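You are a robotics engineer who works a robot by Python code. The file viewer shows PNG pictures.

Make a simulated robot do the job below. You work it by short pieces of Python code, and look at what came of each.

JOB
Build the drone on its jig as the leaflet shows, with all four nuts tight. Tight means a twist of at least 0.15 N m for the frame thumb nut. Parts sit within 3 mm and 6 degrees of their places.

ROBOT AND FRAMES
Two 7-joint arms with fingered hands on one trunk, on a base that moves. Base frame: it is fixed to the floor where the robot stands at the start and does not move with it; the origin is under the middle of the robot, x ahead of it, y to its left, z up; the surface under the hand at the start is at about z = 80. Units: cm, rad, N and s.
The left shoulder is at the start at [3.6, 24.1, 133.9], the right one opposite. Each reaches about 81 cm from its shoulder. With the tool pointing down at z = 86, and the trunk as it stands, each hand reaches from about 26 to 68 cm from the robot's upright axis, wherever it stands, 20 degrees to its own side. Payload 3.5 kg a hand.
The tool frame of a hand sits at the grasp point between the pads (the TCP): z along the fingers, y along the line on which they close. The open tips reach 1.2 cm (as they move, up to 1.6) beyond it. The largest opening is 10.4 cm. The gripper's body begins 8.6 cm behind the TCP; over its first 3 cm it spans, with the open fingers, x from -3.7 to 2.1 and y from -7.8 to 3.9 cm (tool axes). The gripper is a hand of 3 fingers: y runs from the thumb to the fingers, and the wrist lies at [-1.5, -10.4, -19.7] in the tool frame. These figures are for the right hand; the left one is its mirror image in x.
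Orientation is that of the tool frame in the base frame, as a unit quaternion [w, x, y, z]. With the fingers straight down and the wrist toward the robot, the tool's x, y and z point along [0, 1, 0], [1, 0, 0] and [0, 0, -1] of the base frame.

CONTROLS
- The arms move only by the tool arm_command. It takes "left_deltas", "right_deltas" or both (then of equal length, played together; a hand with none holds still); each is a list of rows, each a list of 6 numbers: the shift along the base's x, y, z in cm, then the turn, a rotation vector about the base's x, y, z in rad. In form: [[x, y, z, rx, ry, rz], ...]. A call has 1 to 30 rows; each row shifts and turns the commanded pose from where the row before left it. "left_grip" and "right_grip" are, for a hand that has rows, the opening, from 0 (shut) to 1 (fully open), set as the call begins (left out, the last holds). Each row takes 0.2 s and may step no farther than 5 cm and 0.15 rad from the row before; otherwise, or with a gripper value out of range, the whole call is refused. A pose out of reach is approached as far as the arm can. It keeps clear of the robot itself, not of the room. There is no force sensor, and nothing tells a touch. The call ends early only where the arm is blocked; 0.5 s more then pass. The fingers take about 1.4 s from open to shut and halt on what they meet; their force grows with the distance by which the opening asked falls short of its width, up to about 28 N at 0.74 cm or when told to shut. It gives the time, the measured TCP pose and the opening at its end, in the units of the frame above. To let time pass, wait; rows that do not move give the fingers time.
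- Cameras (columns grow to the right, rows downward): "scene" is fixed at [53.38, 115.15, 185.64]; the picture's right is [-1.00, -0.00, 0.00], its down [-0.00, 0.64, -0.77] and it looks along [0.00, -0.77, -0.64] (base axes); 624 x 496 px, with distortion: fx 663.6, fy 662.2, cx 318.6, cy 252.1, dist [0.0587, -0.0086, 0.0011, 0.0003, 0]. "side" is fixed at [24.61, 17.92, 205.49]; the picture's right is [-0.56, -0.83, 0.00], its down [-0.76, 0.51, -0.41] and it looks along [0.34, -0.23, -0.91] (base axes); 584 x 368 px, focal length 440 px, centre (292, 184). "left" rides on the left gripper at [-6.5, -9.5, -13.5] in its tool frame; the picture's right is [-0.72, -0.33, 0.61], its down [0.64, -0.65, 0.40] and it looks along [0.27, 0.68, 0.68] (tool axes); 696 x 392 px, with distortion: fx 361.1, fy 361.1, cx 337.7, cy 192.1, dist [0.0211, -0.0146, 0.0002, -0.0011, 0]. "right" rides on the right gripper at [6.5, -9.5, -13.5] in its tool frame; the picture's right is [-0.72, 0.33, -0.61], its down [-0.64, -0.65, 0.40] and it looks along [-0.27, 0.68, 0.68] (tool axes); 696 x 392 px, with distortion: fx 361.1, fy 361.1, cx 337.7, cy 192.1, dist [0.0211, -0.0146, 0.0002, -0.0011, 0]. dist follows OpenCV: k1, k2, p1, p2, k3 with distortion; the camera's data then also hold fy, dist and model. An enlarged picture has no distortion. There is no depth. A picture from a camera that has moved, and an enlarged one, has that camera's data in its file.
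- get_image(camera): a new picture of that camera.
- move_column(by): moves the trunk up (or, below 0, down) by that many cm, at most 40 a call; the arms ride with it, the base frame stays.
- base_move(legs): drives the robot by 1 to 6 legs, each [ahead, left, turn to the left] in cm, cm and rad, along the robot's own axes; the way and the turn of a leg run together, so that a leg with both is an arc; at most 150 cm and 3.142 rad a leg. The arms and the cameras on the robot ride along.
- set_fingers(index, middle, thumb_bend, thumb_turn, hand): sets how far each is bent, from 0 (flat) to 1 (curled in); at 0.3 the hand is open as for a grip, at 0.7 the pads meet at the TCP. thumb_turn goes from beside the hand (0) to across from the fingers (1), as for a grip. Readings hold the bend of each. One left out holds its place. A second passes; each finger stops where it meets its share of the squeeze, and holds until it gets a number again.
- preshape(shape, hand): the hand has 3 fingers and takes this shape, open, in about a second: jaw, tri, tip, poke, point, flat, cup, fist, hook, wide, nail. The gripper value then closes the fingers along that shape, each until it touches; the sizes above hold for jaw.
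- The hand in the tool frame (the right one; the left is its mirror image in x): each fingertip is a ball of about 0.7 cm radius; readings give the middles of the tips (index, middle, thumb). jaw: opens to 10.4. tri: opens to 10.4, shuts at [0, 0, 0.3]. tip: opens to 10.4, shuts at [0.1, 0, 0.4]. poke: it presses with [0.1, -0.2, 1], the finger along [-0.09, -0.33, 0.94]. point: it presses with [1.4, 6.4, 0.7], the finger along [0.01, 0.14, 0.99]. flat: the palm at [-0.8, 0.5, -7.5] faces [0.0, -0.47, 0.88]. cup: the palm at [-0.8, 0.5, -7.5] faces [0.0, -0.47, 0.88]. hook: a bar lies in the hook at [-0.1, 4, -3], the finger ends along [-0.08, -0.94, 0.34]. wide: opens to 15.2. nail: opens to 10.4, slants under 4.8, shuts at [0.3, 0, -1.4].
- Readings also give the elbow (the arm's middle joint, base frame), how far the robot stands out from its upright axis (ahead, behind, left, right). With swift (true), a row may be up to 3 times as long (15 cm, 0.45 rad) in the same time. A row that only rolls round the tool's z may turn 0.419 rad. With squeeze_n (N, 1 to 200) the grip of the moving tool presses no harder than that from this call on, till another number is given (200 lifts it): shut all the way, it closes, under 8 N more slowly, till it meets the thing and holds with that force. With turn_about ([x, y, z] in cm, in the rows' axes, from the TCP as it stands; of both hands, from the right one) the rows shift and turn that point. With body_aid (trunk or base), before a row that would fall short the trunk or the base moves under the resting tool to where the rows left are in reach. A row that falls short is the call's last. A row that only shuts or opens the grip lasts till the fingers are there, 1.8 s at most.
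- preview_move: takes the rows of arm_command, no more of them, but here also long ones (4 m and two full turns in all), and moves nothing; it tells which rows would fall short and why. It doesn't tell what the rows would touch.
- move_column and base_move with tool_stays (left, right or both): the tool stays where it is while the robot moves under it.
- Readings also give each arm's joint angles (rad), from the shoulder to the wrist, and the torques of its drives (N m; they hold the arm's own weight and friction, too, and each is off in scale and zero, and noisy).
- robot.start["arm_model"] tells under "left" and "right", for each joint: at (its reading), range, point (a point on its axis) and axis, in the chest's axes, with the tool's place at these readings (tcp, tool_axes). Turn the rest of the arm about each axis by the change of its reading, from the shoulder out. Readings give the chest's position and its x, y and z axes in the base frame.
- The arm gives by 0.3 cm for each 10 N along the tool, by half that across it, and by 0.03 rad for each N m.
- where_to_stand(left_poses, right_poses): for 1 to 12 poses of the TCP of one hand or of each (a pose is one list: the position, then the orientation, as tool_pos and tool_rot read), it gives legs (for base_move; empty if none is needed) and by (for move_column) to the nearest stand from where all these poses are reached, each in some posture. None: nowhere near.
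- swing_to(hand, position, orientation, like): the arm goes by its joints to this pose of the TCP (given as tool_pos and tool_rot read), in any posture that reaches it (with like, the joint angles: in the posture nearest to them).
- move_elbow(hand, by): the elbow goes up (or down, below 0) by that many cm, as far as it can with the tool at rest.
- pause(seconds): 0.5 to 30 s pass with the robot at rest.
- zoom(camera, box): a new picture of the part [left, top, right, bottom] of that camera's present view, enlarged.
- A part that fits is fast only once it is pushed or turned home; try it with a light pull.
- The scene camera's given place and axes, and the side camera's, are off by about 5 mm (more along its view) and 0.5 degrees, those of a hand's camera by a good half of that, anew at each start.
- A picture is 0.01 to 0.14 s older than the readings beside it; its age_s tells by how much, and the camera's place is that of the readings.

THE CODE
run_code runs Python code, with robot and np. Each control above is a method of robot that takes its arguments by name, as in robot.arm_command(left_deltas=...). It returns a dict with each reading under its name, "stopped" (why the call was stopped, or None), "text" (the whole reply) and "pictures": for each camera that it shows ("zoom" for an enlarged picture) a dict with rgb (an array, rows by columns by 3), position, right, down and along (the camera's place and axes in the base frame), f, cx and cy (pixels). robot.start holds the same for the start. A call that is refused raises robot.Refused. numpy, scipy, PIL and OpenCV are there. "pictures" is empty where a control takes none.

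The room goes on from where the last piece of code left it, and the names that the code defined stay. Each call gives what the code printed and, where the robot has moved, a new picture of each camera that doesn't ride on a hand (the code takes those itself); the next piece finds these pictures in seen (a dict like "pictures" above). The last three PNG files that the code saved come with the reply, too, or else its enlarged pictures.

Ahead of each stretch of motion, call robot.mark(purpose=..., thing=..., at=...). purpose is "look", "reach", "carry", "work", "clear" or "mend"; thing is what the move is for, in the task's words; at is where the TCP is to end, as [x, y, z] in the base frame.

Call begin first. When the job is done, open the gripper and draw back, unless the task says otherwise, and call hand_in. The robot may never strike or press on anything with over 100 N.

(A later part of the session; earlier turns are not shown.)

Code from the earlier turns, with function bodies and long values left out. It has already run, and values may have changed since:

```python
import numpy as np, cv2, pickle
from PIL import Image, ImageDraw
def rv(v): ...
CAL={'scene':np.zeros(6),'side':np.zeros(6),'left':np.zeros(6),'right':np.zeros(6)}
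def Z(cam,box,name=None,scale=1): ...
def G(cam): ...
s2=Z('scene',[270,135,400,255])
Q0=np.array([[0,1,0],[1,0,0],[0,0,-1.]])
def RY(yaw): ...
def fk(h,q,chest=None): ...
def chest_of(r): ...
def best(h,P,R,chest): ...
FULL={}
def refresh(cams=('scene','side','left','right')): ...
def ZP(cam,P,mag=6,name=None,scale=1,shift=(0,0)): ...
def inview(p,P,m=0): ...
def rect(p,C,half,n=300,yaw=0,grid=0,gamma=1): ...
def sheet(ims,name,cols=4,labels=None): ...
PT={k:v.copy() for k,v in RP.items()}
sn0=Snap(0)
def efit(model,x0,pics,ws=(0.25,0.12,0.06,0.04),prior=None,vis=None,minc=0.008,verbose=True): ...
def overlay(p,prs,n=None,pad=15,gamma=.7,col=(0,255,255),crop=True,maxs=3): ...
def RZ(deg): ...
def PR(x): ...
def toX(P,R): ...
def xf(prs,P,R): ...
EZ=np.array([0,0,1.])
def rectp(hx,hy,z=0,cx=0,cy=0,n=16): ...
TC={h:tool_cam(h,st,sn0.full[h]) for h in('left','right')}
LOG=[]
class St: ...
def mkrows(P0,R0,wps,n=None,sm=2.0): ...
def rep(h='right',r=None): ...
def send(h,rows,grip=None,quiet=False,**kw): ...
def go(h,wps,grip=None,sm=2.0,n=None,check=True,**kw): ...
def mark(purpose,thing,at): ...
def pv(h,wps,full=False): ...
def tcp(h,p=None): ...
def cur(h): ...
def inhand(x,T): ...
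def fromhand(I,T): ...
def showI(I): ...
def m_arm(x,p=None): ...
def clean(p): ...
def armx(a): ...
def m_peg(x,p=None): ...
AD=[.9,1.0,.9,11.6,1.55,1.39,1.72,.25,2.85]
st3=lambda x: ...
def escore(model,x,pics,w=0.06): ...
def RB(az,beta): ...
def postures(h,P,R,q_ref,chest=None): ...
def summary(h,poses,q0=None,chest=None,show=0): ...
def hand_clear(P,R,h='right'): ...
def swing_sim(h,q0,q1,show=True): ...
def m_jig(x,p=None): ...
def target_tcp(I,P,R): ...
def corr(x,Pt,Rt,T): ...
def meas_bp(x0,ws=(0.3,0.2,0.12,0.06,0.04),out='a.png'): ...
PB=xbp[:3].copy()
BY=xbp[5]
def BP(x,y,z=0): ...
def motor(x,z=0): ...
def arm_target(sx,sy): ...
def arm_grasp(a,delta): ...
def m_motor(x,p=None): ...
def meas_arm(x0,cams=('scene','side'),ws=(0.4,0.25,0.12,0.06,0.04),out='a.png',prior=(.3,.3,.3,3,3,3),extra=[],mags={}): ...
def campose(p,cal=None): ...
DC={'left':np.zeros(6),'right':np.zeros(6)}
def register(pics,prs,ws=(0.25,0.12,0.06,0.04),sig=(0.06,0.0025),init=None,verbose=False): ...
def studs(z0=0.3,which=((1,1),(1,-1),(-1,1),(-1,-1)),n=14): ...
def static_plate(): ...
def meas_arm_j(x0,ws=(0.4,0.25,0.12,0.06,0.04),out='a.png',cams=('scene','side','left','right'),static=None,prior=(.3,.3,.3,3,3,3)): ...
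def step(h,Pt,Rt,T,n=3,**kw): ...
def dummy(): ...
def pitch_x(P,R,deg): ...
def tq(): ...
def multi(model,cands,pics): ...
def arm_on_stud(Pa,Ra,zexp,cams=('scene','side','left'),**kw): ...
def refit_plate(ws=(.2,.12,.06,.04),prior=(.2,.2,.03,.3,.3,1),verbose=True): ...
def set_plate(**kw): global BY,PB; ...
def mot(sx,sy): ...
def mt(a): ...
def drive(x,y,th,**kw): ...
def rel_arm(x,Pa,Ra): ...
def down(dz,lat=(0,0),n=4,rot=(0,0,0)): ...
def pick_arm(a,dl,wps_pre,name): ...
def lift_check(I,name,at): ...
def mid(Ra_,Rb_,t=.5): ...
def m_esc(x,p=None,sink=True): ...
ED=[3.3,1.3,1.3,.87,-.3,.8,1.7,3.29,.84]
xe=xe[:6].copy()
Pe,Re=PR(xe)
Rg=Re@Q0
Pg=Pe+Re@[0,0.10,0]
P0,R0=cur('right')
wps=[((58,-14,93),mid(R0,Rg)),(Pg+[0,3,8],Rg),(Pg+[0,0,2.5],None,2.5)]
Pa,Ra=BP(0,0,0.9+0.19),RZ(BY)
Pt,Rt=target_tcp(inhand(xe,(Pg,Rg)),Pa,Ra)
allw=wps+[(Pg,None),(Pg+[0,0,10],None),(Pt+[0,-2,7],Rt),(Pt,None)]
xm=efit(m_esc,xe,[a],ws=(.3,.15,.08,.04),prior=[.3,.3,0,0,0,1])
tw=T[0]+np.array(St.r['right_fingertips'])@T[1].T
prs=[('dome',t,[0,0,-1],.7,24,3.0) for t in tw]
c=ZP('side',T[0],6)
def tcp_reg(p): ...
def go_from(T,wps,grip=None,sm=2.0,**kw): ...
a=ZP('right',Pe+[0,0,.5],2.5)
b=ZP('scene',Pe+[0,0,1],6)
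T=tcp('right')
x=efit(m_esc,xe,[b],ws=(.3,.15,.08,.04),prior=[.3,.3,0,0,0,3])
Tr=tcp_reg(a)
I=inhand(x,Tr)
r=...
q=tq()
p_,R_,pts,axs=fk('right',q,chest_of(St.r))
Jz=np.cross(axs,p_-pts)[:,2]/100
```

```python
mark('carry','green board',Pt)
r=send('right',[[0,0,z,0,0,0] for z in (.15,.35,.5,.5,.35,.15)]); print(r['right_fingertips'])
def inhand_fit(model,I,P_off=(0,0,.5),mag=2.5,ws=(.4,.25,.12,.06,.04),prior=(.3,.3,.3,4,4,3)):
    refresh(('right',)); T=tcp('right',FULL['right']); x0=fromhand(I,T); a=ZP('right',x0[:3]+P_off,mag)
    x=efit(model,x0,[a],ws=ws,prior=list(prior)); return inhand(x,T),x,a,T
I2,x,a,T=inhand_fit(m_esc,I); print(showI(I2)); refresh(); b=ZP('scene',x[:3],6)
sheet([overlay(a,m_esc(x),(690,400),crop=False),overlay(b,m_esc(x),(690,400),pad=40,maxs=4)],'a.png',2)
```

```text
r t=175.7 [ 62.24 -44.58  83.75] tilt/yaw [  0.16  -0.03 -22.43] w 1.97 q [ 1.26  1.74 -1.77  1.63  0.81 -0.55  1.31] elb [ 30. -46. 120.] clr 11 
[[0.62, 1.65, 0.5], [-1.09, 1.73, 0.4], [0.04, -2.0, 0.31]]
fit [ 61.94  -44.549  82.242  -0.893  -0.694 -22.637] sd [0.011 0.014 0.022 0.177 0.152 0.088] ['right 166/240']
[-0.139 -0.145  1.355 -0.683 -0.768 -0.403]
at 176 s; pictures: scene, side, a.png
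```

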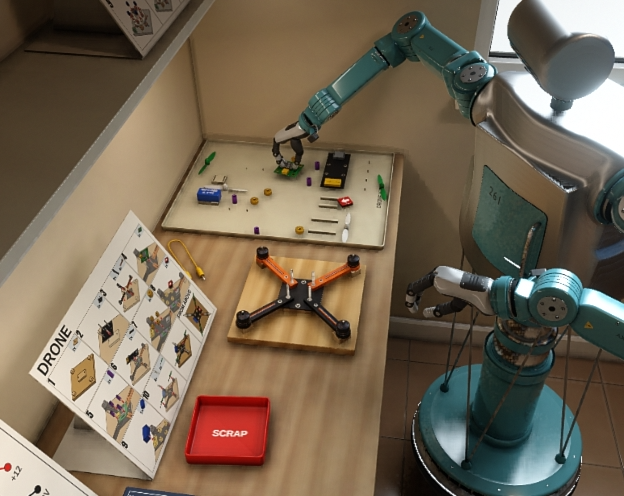

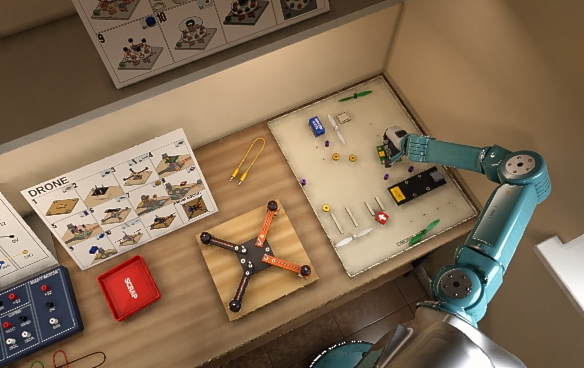

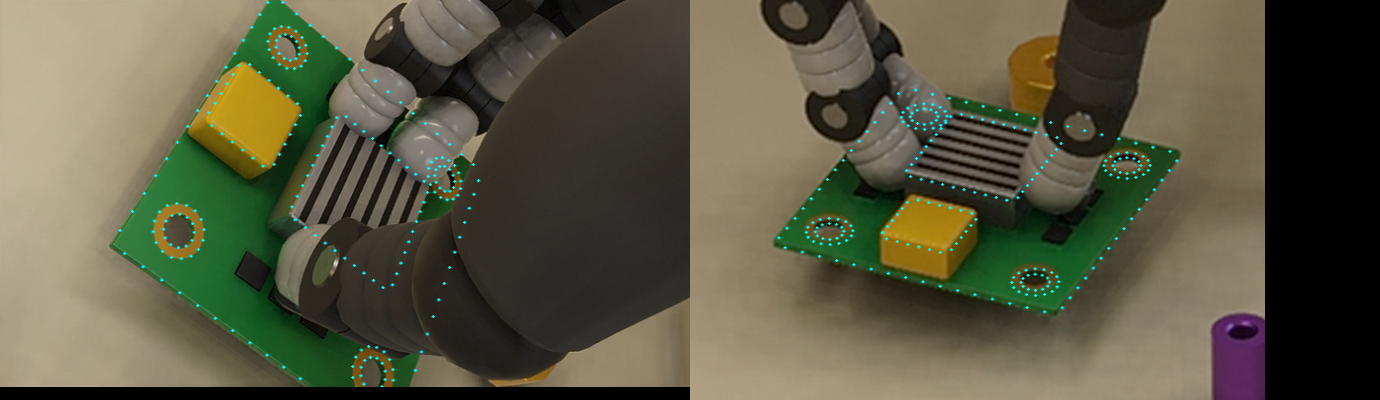

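```python
I=I2; Pa,Ra=BP(0,0,0.9+0.19),RZ(BY); Pt,Rt=target_tcp(I,Pa,Ra); P0,R0=T
wps=[(P0+[-.5,4,3],None,2.5),((59.5,-12,91.5),Rt),(Pt+[0,-1,6],Rt),(Pt+[0,0,5.6],None,1.5),(Pt+[0,0,4.7],None,0.9)]
summary('right',mkrows(P0,R0,wps)[1]); go('right',wps,check=False); print(St.r['right_fingertips'])
def stack_static(z0=1.2):
    o=studs(z0)+xf([('circ',(0,3.8,0.02),EZ,.52)]+rectp(4.8,4.8),PB,RZ(BY))
    return o
def meas_j(model,x0,cams=('scene','side','left','right'),ws=(.4,.25,.12,.06,.04),prior=(.3,.3,.3,3,3,3),static=None,out='a.png',extra=None,lmag=6,rmag=2.5,off=(0,0,0),size=(460,340),cols=3):
    refresh(); C=np.array(x0[:3])+off; pics=[]; static=static or stack_static()
    for c in cams:
        p=ZP(c,C,{'left':lmag,'right':rmag}.get(c,6))
        if c in DC:
            ref=ZP(c,PB+[0,0,2],4 if c=='left' else 2)
            DC[c]=register([ref,p],static,init=DC[c] if c=='left' else None,verbose=True,ws=(.35,.2,.12,.06,.04),sig=(.08,.0025))
        pics.append(p)
    x=efit(model,x0,pics,ws=ws,prior=list(prior))
    if out: sheet([overlay(p,model(x,p)+(studs(3.0) if extra is None else extra),size,pad=15) for p in pics],out,cols)
    meas_j.pics=pics
    return x
def rel(x,Pa,Ra,dz=0):
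    P_,R_=PR(x); b=P_+R_@[0,0,dz]-(Pa+[0,0,dz]); r_=toX(np.zeros(3),R_@Ra.T)[3:]
    print('off',b[:2].round(3),'height %.2f'%b[2],'tilt x,y, yaw',r_.round(2)); return b,r_
T=tcp('right'); x=meas_j(m_esc,fromhand(I,T),cams=('scene','left','right')); b,r_=rel(x,Pa,Ra); T=tcp_reg(meas_j.pics[-1]); I=inhand(x,T); print(showI(I))
```

```text
minElbZ 113 roomElb 10.5 roomWr 17.7 chest 23.5 jm [1.5 0.8 0.8 0.3 2.1 0.3 1.2] err 0.000 maxstep 0.14 end [ 1.45  0.61 -1.55  1.88  0.72 -1.68  1.84] [ 49. -20. 113.]
r t=179.7 [57.83  8.22 90.75] tilt/yaw [ 0.36  0.46 -8.19] w 1.99 q [ 1.5   0.6  -1.63  1.86  0.75 -1.64  1.87] elb [ 48. -20. 114.] clr 28 
[[0.62, 1.65, 0.5], [-1.09, 1.73, 0.4], [-0.08, -1.99, 0.34]]
reg left [-0.083 -0.153  0.041 -0.001  0.002  0.   ] 225 / 330
reg right [ 0.002  0.05   0.104 -0.001 -0.001  0.001] 194 / 296
fit [57.723  8.083 89.37   0.233 -0.077 -7.133] sd [0.004 0.005 0.005 0.074 0.068 0.072] ['scene 160/240', 'left 140/240', 'right 128/240']
off [0.156 0.001] height 4.83 tilt x,y, yaw [ 0.23 -0.08  1.31]
[-0.126 -0.2    1.269 -0.102 -0.647  0.89 ]
at 180 s; pictures: scene, side, a.png
```

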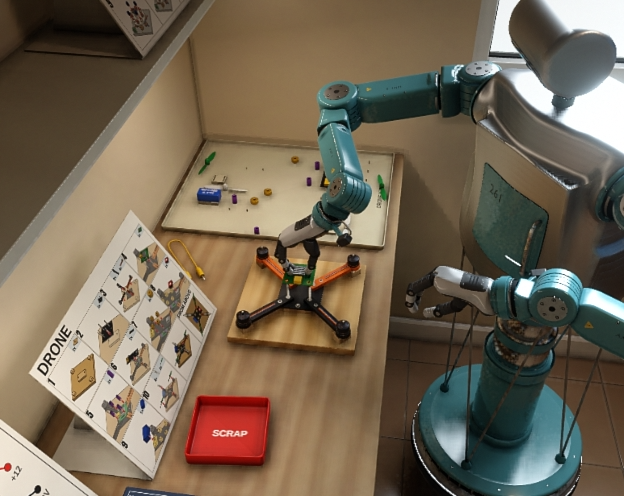

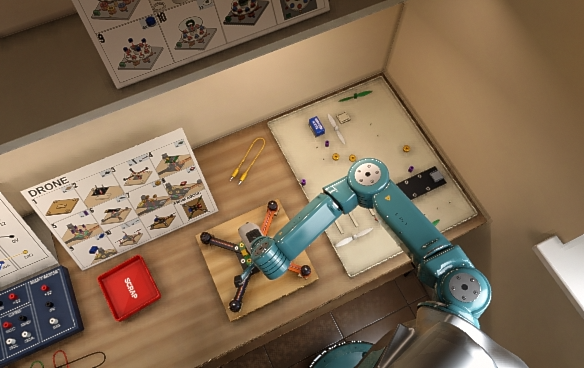

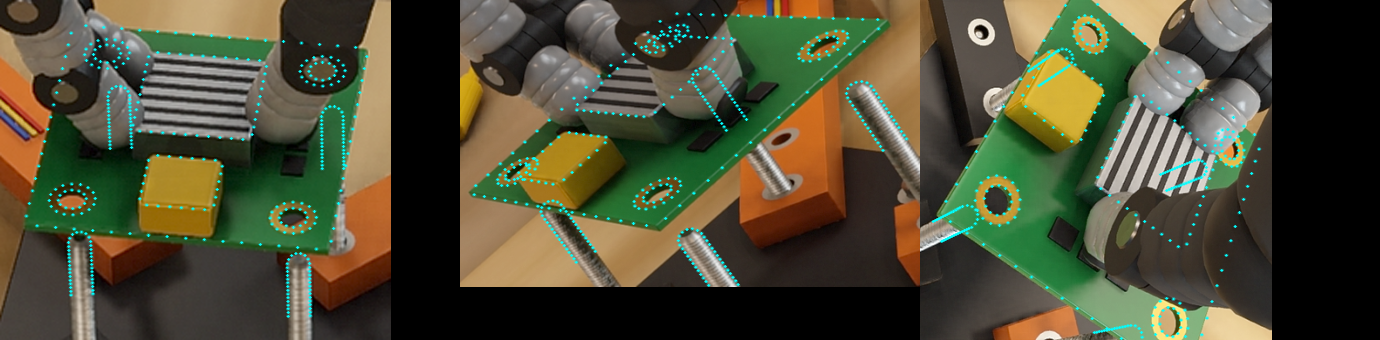

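```python
def refit_plate(ws=(.2,.12,.06,.04),cams=('scene','side'),verbose=True,z0=1.2):
    refresh(cams); C=PB+[0,0,2.5]; pics=[ZP(c,C,6) for c in cams]
    def m(x,p=None):
        P,R=PR(x); o=rectp(4.8,4.8)+[('circ',(0,s*3.8,0.02),EZ,.52) for s in(1,-1)]
        for a in(1,-1):
            for b in(1,-1): o+=[('cyl',(a*2.4,b*2.4,z0),(a*2.4,b*2.4,4.55),.24,12),('dome',(a*2.4,b*2.4,4.59),EZ,.24,8)]
        return xf(o,P,R)
    return efit(m,np.r_[PB[:2],83.46,0,0,BY],pics,ws=ws,prior=[.15,.15,0,0,0,1],verbose=verbose)
set_plate(cams=('scene',)); Pa,Ra=BP(0,0,0.9+0.19),RZ(BY); b,r_=rel(x,Pa,Ra)
Pt,Rt=corr(x,Pa+[0,0,4.15],Ra,T); step('right',Pt,Rt,T)
x=meas_j(m_esc,toX(Pa+[0,0,4.15],Ra),cams=('scene','left','right'),out=None); b,r_=rel(x,Pa,Ra); dummy()
```

```text
plate [-0.04  0.01  0.02  0.    0.    0.13]
off [ 0.153 -0.02 ] height 4.82 tilt x,y, yaw [ 0.23 -0.08  1.09]
r t=180.6 [57.76  8.12 90.15] tilt/yaw [ 0.46  0.69 -9.24] w 1.99 q [ 1.48  0.59 -1.64  1.86  0.74 -1.65  1.9 ] elb [ 48. -19. 114.] clr 28 
reg left [-0.035 -0.319  0.013 -0.005  0.001  0.   ] 217 / 309
reg right [ 0.203 -0.15   0.046 -0.002 -0.005 -0.002] 206 / 292
fit [57.568  8.08  88.71   0.395  0.096 -8.758] sd [0.004 0.005 0.005 0.072 0.078 0.073] ['scene 130/240', 'left 160/240', 'right 134/240']
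off [-0.002 -0.022] height 4.16 tilt x,y, yaw [ 0.4   0.1  -0.53]
at 181 s; pictures: scene, side, z.png
```

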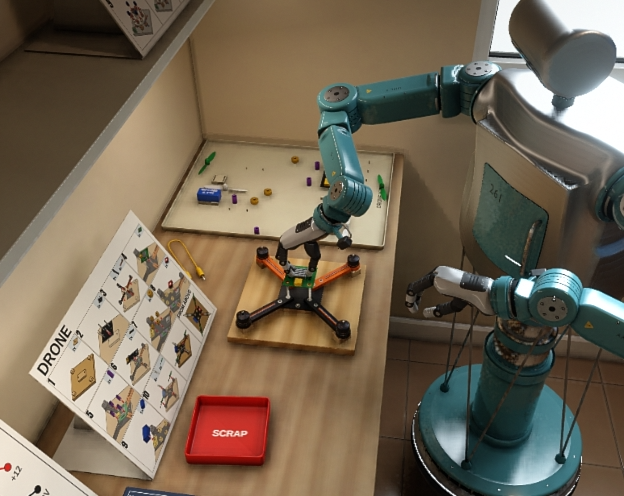

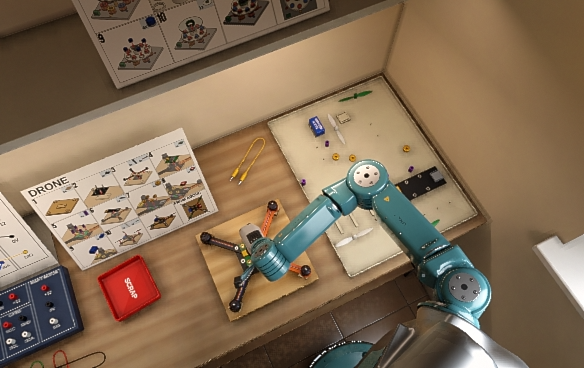

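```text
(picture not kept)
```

```python
down(0.7,n=4,rot=(0,0,.004))
x=meas_j(m_esc,toX(Pa+[0,0,3.5],Ra),cams=('scene','left','right'),extra=[]); b,r_=rel(x,Pa,Ra)
```

```text
r t=181.7 [57.57  8.15 89.36] tilt/yaw [ 0.61  0.52 -9.08] w 1.99 q [ 1.47  0.59 -1.64  1.85  0.73 -1.64  1.9 ] elb [ 49. -19. 114.] clr 28 
reg left [ 0.082 -0.228 -0.007 -0.003 -0.001 -0.   ] 231 / 334
reg right [ 0.088 -0.128  0.072 -0.004 -0.009 -0.001] 206 / 306
fit [57.486  8.041 88.003  0.347 -0.247 -8.447] sd [0.005 0.005 0.005 0.068 0.076 0.075] ['scene 154/240', 'left 149/240', 'right 127/240']
off [-0.084 -0.061] height 3.45 tilt x,y, yaw [ 0.35 -0.25 -0.22]
at 182 s; pictures: scene, side, a.png
```

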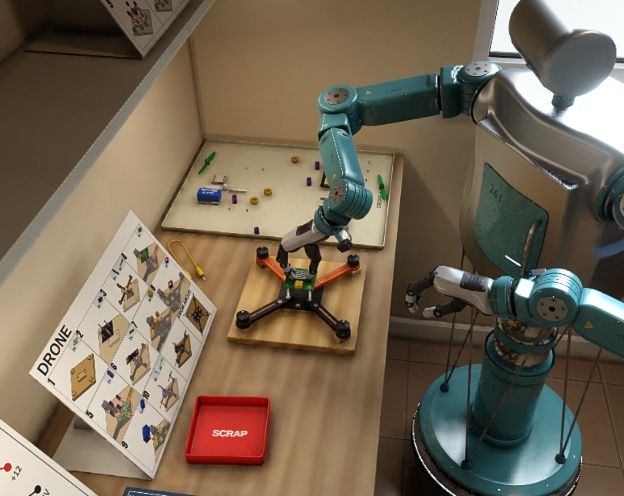

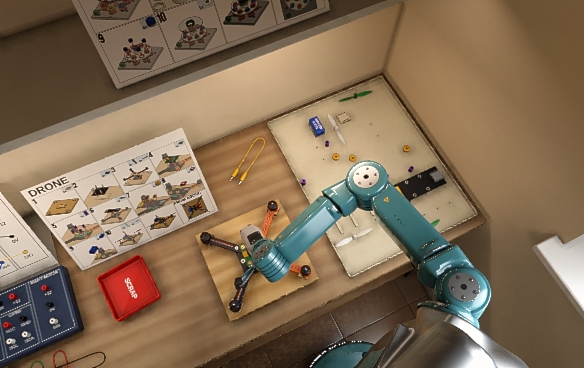

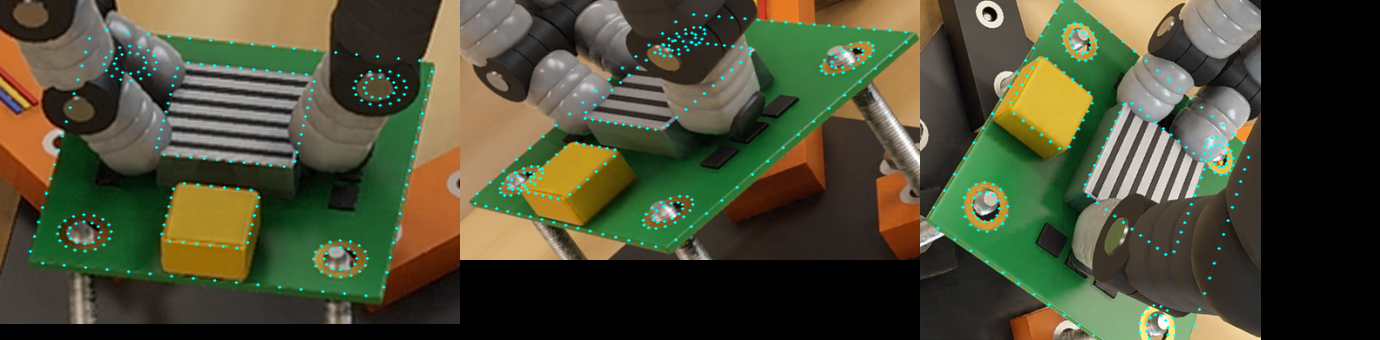

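```python
down(3.5,(0.06,0.04),n=9)
x=meas_j(m_esc,toX(Pa,Ra),cams=('scene','left','right'),extra=[],static=stack_static(1.6)); b,r_=rel(x,Pa,Ra)
```

```text
r t=183.8 [57.64  8.21 85.95] tilt/yaw [ 0.37  0.62 -8.76] w 2.01 q [ 1.43  0.57 -1.7   1.8   0.68 -1.57  1.93] elb [ 48. -19. 112.] clr 26 
reg left [ 0.097 -0.417 -0.214 -0.008 -0.002 -0.   ] 281 / 363
reg right [ 0.137  0.113 -0.028  0.005 -0.007 -0.003] 226 / 275
fit [57.531  8.063 84.551  0.02   0.099 -8.294] sd [0.006 0.006 0.006 0.084 0.077 0.086] ['scene 118/240', 'left 152/240', 'right 89/240']
off [-0.039 -0.039] height 0.00 tilt x,y, yaw [ 0.02  0.1  -0.07]
at 184 s; pictures: scene, side, a.png
```

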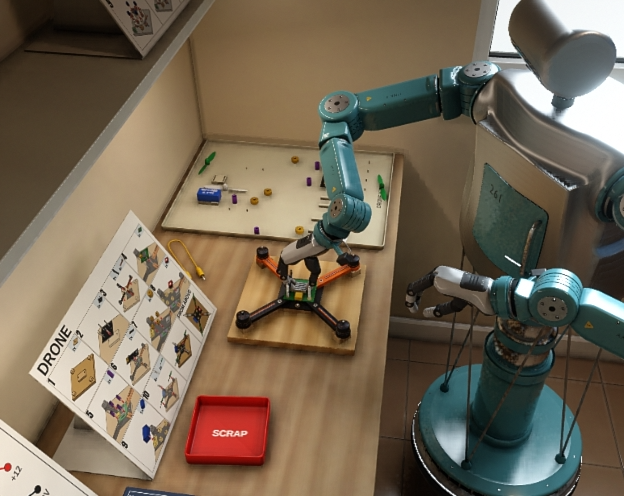

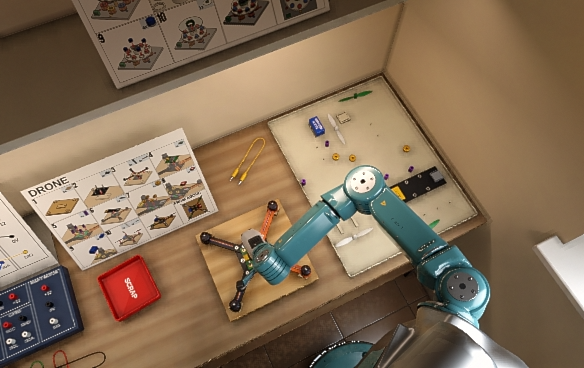

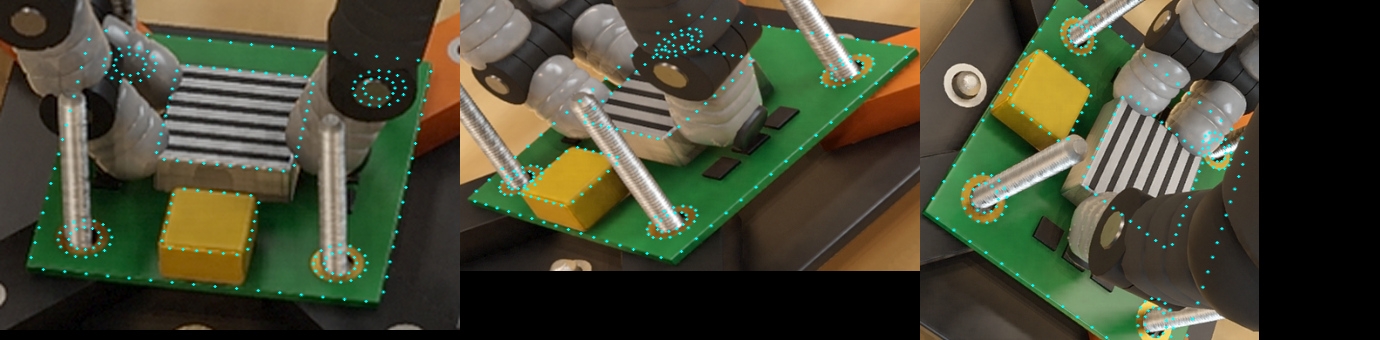

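```python
P0,R0=cur('right'); mark('clear','green board',P0+[0,0,6])
rows,_=mkrows(P0,R0,[(P0+[0,0,4.5],None,1.5),(P0+[.5,-2,6.5],None,2.5)])
send('right',[[0]*6]*3+rows,grip=0.33)
def m_tp(x,p=None):
    P,R=PR(x); d=x[6:] if len(x)>6 else TD; hw,y0,y1,bx,by0,by1,bz,fx,fy0,fy1,fz=d
    o=rectp(hw,(y1-y0)/2,-0.02,0,(y0+y1)/2,20)
    for a in(1,-1):
        for b in(1,-1): o+=[('circ',(a*2.4,b*2.4,0),EZ,.495,16),('circ',(a*2.4,b*2.4,0),EZ,.295,12)]
    o+=rectp(bx,(by1-by0)/2,bz,0,(by0+by1)/2,8)+rectp(fx,(fy1-fy0)/2,fz,0,(fy0+fy1)/2,8)
    return xf(o,P,R)
T0=np.mean([PT['tp%d'%i] for i in(1,2,3,4)],0); d=PT['tp3']+PT['tp4']-PT['tp1']-PT['tp2']; ty=np.degrees(np.arctan2(d[1],d[0]))-90
refresh(); ps=[p for p in sn0.pics['scene'] if inview(p,T0,100)]; ps=ps[:1] or [s2]
pd_=ZP('side',T0); ims=[rect(p,T0,10,460,yaw=ty,grid=1,gamma=.7) for p in (s2,pd_)]
C=PT['sp2']*[1,1,0]+[0,0,81.6]; ims.append(rect(ZP('side',C),C,4,460,yaw=-8,grid=1))
sheet(ims,'a.png',3); print(T0,ty,[(k,PT[k].round(2)) for k in('sp1','sp2','sp3','sp4','n1','n2','n3','n4')])
```

```text
r t=187.0 [58.03  6.25 92.23] tilt/yaw [ 0.61  0.52 -8.76] w 3.48 q [ 1.54  0.66 -1.63  1.92  0.79 -1.65  1.87] elb [ 49. -22. 115.] clr 29 
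[ 48.624 -45.173  81.392] -8.417066156171217 [('sp1', array([ 76.18, -30.83,  82.49])), ('sp2', array([ 69.23, -16.78,  82.47])), ('sp3', array([ 56.25, -39.1 ,  82.48])), ('sp4', array([ 53.98, -47.21,  82.48])), ('n1', array([ 70.83, -30.4 ,  81.67])), ('n2', array([ 67.47, -34.5 ,  81.68])), ('n3', array([ 60.45, -50.9 ,  81.66])), ('n4', array([ 58.41, -17.59,  81.67]))]
at 187 s; pictures: scene, side, a.png
```

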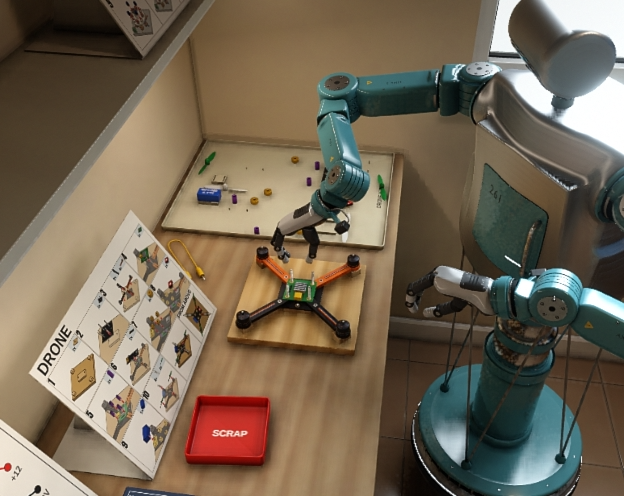

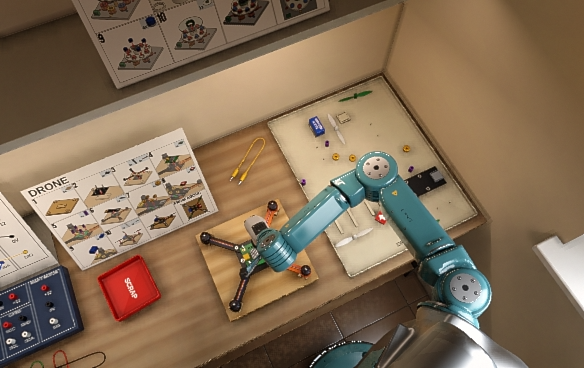

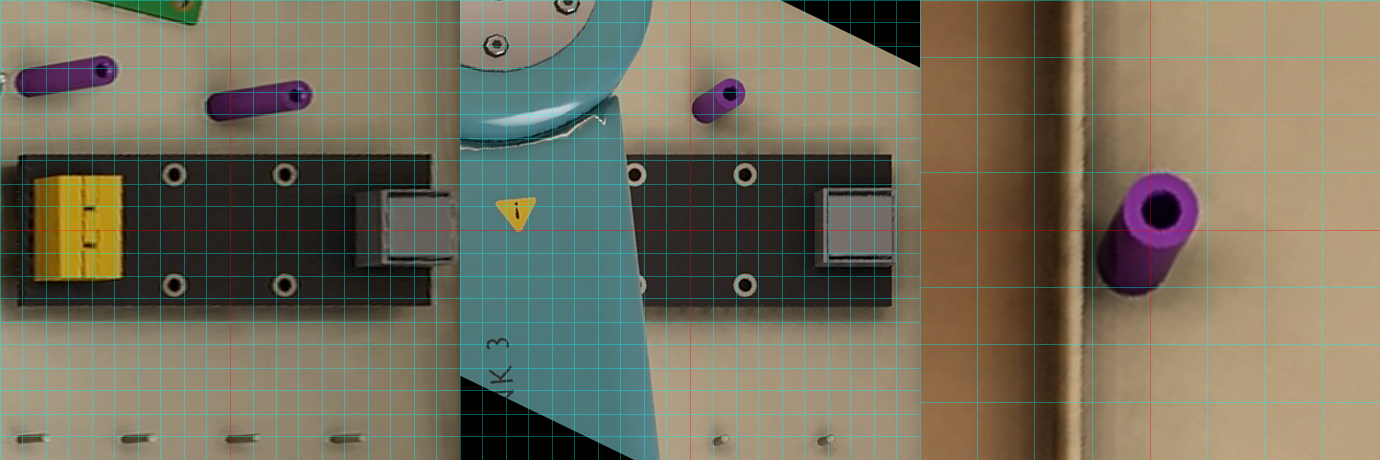

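```python
import inspect
refresh()
for c in ('scene','side','left','right'): Image.fromarray(FULL[c]['rgb']).save(c+'.png')
sheet([FULL['scene']['rgb'],FULL['side']['rgb'],FULL['left']['rgb'],FULL['right']['rgb']],'a.png',2)
a=ZP('side',(62,-33,81),3.2,'b.png',2)
b=ZP('scene',(62,-33,81),3.5,'c.png',2)
rep('right');rep('left')
print({k:v for k,v in St.r.items() if k not in('pictures','text')})
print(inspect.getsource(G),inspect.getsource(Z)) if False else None
```

```text
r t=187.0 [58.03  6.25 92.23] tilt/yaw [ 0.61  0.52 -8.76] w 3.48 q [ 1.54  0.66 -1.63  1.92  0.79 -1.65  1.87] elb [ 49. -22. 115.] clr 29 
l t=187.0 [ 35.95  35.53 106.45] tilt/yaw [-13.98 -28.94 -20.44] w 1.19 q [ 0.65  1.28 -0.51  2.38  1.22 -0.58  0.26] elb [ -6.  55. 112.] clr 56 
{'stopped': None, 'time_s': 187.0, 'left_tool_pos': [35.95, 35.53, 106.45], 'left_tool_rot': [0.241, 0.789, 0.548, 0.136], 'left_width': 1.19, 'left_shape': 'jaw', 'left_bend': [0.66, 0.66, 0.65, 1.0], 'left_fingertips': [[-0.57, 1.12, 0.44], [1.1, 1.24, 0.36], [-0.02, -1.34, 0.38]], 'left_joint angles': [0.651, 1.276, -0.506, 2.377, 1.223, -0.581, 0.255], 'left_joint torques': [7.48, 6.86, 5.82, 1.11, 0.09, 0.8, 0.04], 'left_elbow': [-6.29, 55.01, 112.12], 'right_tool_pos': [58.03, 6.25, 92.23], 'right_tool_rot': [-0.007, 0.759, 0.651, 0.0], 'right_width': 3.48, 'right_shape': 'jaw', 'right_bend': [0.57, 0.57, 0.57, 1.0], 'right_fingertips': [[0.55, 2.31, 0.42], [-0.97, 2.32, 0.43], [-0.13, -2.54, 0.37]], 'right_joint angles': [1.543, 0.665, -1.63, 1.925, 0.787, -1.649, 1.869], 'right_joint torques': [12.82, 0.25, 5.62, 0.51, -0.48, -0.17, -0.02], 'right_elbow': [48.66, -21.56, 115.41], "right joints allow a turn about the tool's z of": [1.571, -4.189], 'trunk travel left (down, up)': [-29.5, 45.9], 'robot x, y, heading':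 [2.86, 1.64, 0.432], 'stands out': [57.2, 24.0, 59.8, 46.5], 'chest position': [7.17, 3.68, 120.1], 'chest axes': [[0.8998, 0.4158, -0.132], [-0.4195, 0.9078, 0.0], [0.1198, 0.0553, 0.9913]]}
at 187 s; pictures: a.png, b.png, c.png
```

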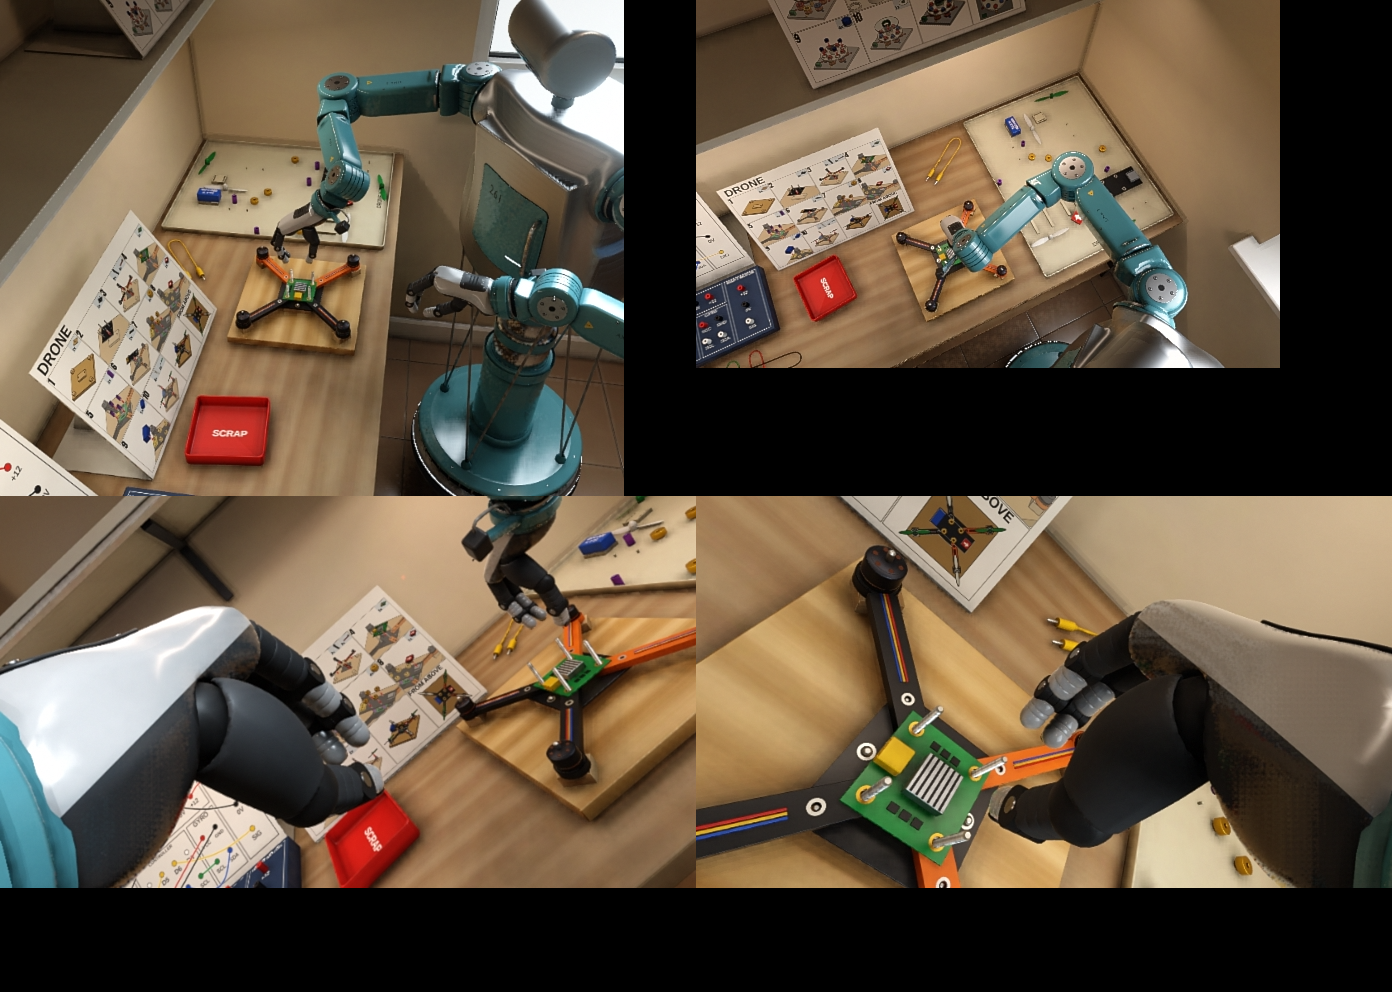

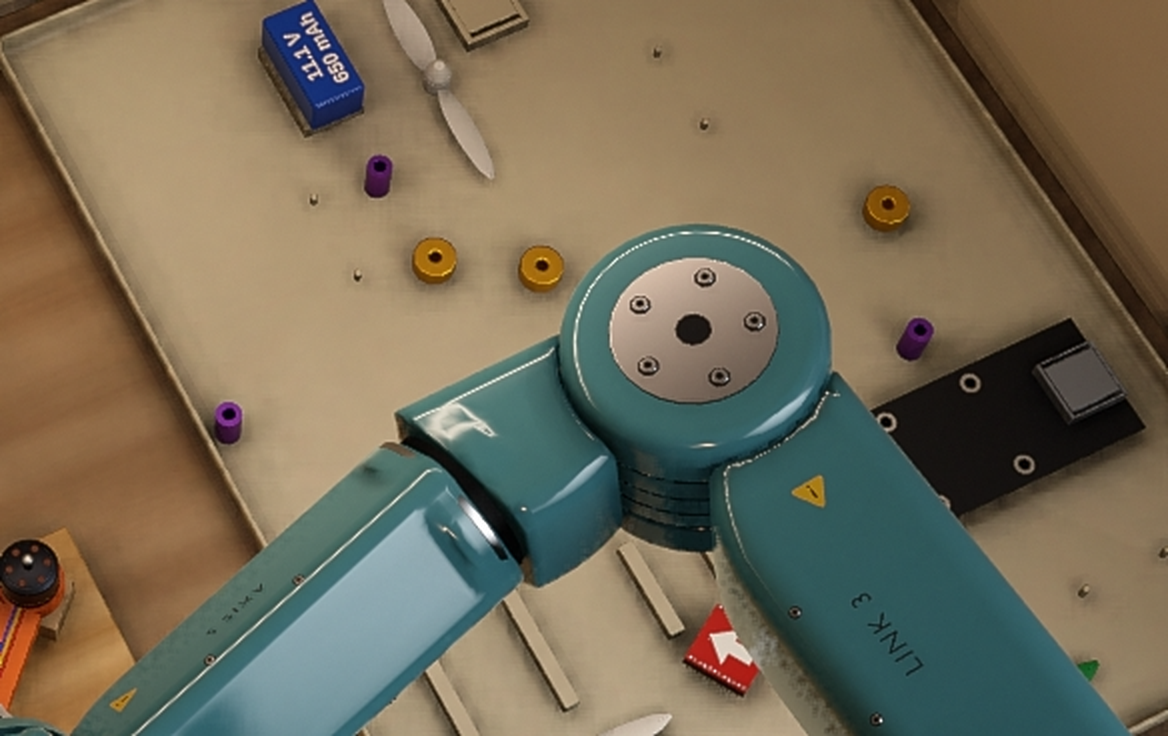

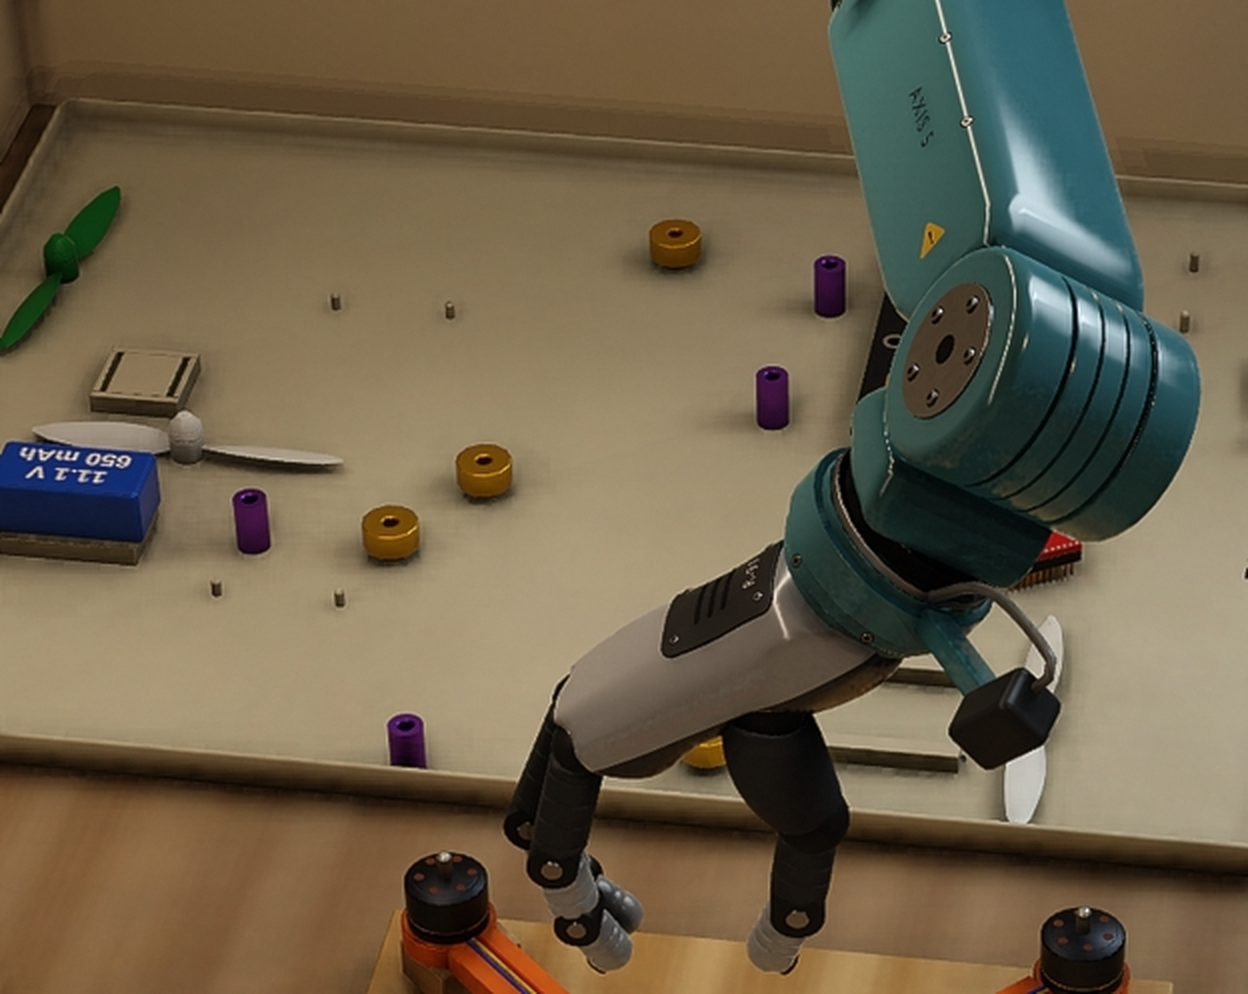

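```python
A=[(r['right_width'],np.array(r['right_fingertips']).ravel()) for t,r in LOG if r.get('right_shape')=='jaw']
W=np.array([a for a,b in A]); F=np.array([b for a,b in A])
for lo,hi in((0,1),(1,2),(2,3),(3,4),(4,5),(5,7),(7,11)):
    m=(W>=lo)&(W<hi)
    if m.any(): print(lo,hi,m.sum(),W[m].mean().round(2),F[m].mean(0).round(2),F[m].std(0).mean().round(2))
SR,SH=.645,2.2
def m_sp(x,p=None,top=True):
    P,R=PR(x); o=[('cyl',(0,0,.1),(0,0,SH-.1),SR,14),('near',(0,0,.02),EZ,SR-.01,14)]
    if top: o+=[('far',(0,0,SH-.02),EZ,SR-.01,14),('circ',(0,0,SH),EZ,.32,14)]
    return xf(o,P,R)
SP={1:(76.18,-30.83),2:(69.23,-16.78),3:(56.25,-39.10),4:(53.98,-47.21)}
ims=[]
for k,v in SP.items():
    x0=np.r_[v,80.3,0,0,0]; pics=[ZP(c,x0[:3]+[0,0,1]) for c in('scene','side') if not(k==3 and c=='side')]
    x=efit(m_sp,x0,pics,ws=(.2,.12,.06,.04),prior=[.3,.3,0,0,0,0]); ims+=[overlay(p,m_sp(x),(200,200),maxs=4) for p in pics]
    for yaw in(-98,-60,-18,10,37,60,82):
        s,d,b=best('right',np.r_[v,82.0],RY(yaw),chest_of(St.r)); print('  %d:%.1f(d%.0f)'%(yaw,s,d),end='')
    print()
p=ZP('side',(69.23,-16.78,81.6)); ims.append(rect(p,(69.23,-16.78,81.6),3,200,-8,1))
p=ZP('scene',(69.23,-16.78,81.6)); ims.append(rect(p,(69.23,-16.78,81.6),3,200,-8,1))
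sheet(ims,'a.png',5)
```

```text
0 1 3 0.19 [ 0.68  0.62  0.35 -1.09  0.29  0.27  0.03 -0.14  0.11] 0.1
1 2 5 1.98 [ 0.58  1.64  0.47 -1.08  1.72  0.41  0.   -1.99  0.33] 0.04
2 3 30 2.14 [ 0.6   1.62  0.37 -1.1   1.76  0.36  0.04 -1.85  0.29] 0.07
3 4 2 3.4 [ 0.52  2.09  0.29 -1.06  2.26  0.34 -0.02 -1.63  0.08] 0.22
4 5 16 4.63 [ 0.62  2.95  0.42 -1.11  3.02  0.38  0.01 -3.11  0.3 ] 0.07
5 7 5 5.77 [ 0.62  4.59  0.43 -1.15  3.39  0.3  -0.07 -2.83  0.33] 0.04
7 11 9 8.83 [ 0.57  5.19  0.35 -1.13  5.26  0.38 -0.01 -5.31  0.26] 0.25
fit [ 76.19  -30.823  80.3     0.      0.      0.   ] sd [0.006 0.008 0.    0.    0.    0.   ] ['scene 66/70', 'side 64/70']
  -98:-9.0(d60)  -60:10.2(d54)  -18:10.2(d51)  10:10.2(d53)  37:5.1(d57)  60:-9.0(d61)  82:-9.0(d65)
fit [ 69.231 -16.77   80.3     0.      0.      0.   ] sd [0.006 0.008 0.    0.    0.    0.   ] ['scene 57/70', 'side 68/70']
  -98:9.1(d54)  -60:10.2(d48)  -18:10.2(d44)  10:10.2(d44)  37:10.2(d47)  60:10.2(d51)  82:10.2(d54)
fit [ 56.271 -39.089  80.3     0.      0.      0.   ] sd [0.009 0.018 0.    0.    0.    0.   ] ['scene 62/70']
  -98:9.5(d43)  -60:10.2(d38)  -18:10.2(d38)  10:10.2(d41)  37:7.2(d45)  60:5.4(d49)  82:5.2(d53)
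fit [ 53.986 -47.204  80.3     0.      0.      0.   ] sd [0.006 0.009 0.    0.    0.    0.   ] ['scene 64/70', 'side 63/70']
  -98:10.2(d44)  -60:10.2(d40)  -18:7.6(d41)  10:2.6(d45)  37:-1.2(d50)  60:-3.0(d54)  82:-3.2(d56)
at 187 s; pictures: a.png
```

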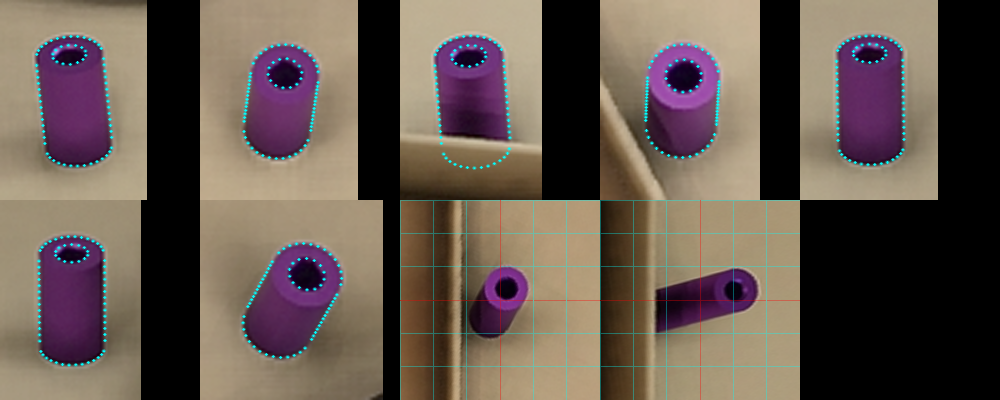

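```python
SP={1:(76.19,-30.823),2:(69.231,-16.77),3:(56.26,-39.095),4:(53.985,-47.205)}
def sp_grasp(xy,yaw,zb=1.65,off=(-0.22,0.1)):
    R=RY(yaw); return np.r_[xy,80.3+zb]-R@np.array([off[0],off[1],0.38]),R
Pg,Rg=sp_grasp(SP[2],-18,1.75,(-0.15,0.1))
wps=[((67.5,-11,91.5),RY(-15)),(Pg+[0,0,6.5],Rg),(Pg+[0,0,2.2],Rg,2.5)]
rows,poses=mkrows(*cur('right'),wps); summary('right',poses); print(len(rows))
mark('reach','spacer',Pg)
r=go('right',wps,grip=2.3/10.4)
def meas_tray(model,x0,prior,cams=('scene','side','right'),ws=(.3,.2,.12,.06,.04),off=(0,0,1),rmag=4,out='a.png',size=(400,340)):
    refresh(cams); ims=[]; res={}
    for grp in ([c for c in cams if c!='right'],['right']):
        if not grp: continue
        pics=[ZP(c,np.array(x0[:3])+off,rmag if c=='right' else 6) for c in grp]
        x=efit(model,x0,pics,ws=ws,prior=list(prior)); res[grp[0]]=x; ims+=[overlay(p,model(x,p),size,pad=60) for p in pics]
    T=tcp('right',FULL['right']); print('tcp',T[0],toX(T[0],T[1]@Q0.T)[3:].round(2))
    for k,x in res.items(): print(k,'in tool',(T[1].T@(x[:3]+off-T[0])).round(2))
    sheet(ims,out,3); return res,T
res,T=meas_tray(m_sp,np.r_[SP[2],80.3,0,0,0],(.3,.3,0,0,0,0),off=(0,0,1.75))
```

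```text
minElbZ 115 roomElb 22.5 roomWr 18.4 chest 24.1 jm [1.4 1.1 0.9 0.6 2.1 0.4 1.1] err 0.000 maxstep 0.10 end [ 1.41  1.15 -1.7   1.7   0.69 -1.13  1.63] [ 43. -35. 115.]
10
r t=189.4 [ 69.49 -16.62  84.75] tilt/yaw [ -0.18   0.44 -18.07] w 2.45 q [ 1.38  1.14 -1.66  1.68  0.7  -1.14  1.6 ] elb [ 43. -35. 115.] clr 23 
fit [ 69.229 -16.76   80.3     0.      0.      0.   ] sd [0.008 0.011 0.    0.    0.    0.   ] ['scene 58/70', 'side 31/70']
fit [ 69.239 -16.845  80.3     0.      0.      0.   ] sd [0.007 0.008 0.    0.    0.    0.   ] ['right 36/70']
tcp [ 69.411 -16.673  84.709] [ -0.3    0.36 -17.96]
scene in tool [-0.12 -0.13  2.66]
right in tool [-0.2  -0.1   2.66]
at 189 s; pictures: scene, side, a.png
```

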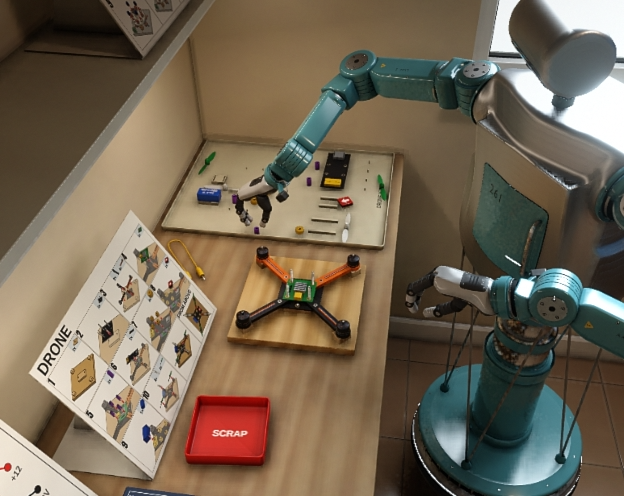

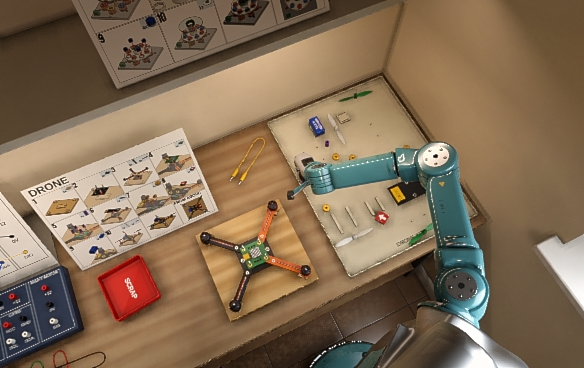

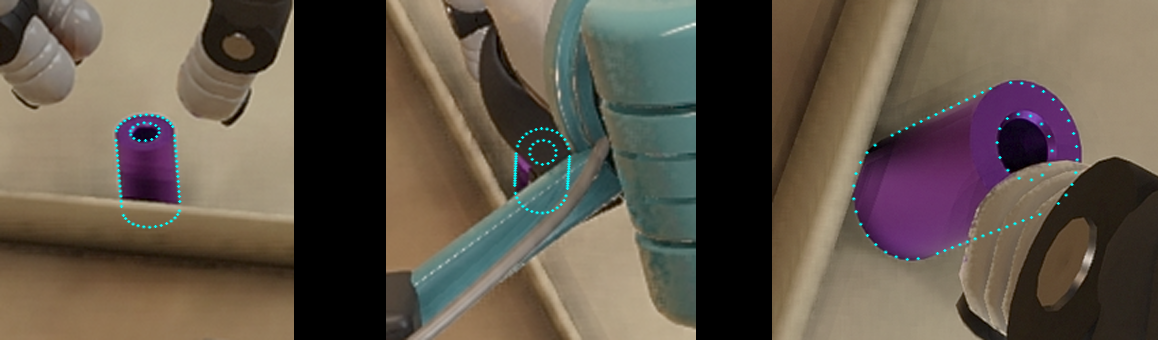

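```python
print(AD, ED)
set_plate(cams=('scene','side'),z0=1.2)
print(PB,BY)
```

```text
[0.9, 1.0, 0.9, 11.6, 1.55, 1.39, 1.72, 0.25, 2.85] [3.3, 1.3, 1.3, 0.87, -0.3, 0.8, 1.7, 3.29, 0.84]
plate [ 0.03  0.01  0.02  0.    0.   -0.33]
[57.637  8.106 83.46 ] -8.68749788623146
at 189 s; pictures: 1078_zoom.png, 1079_zoom.png
```

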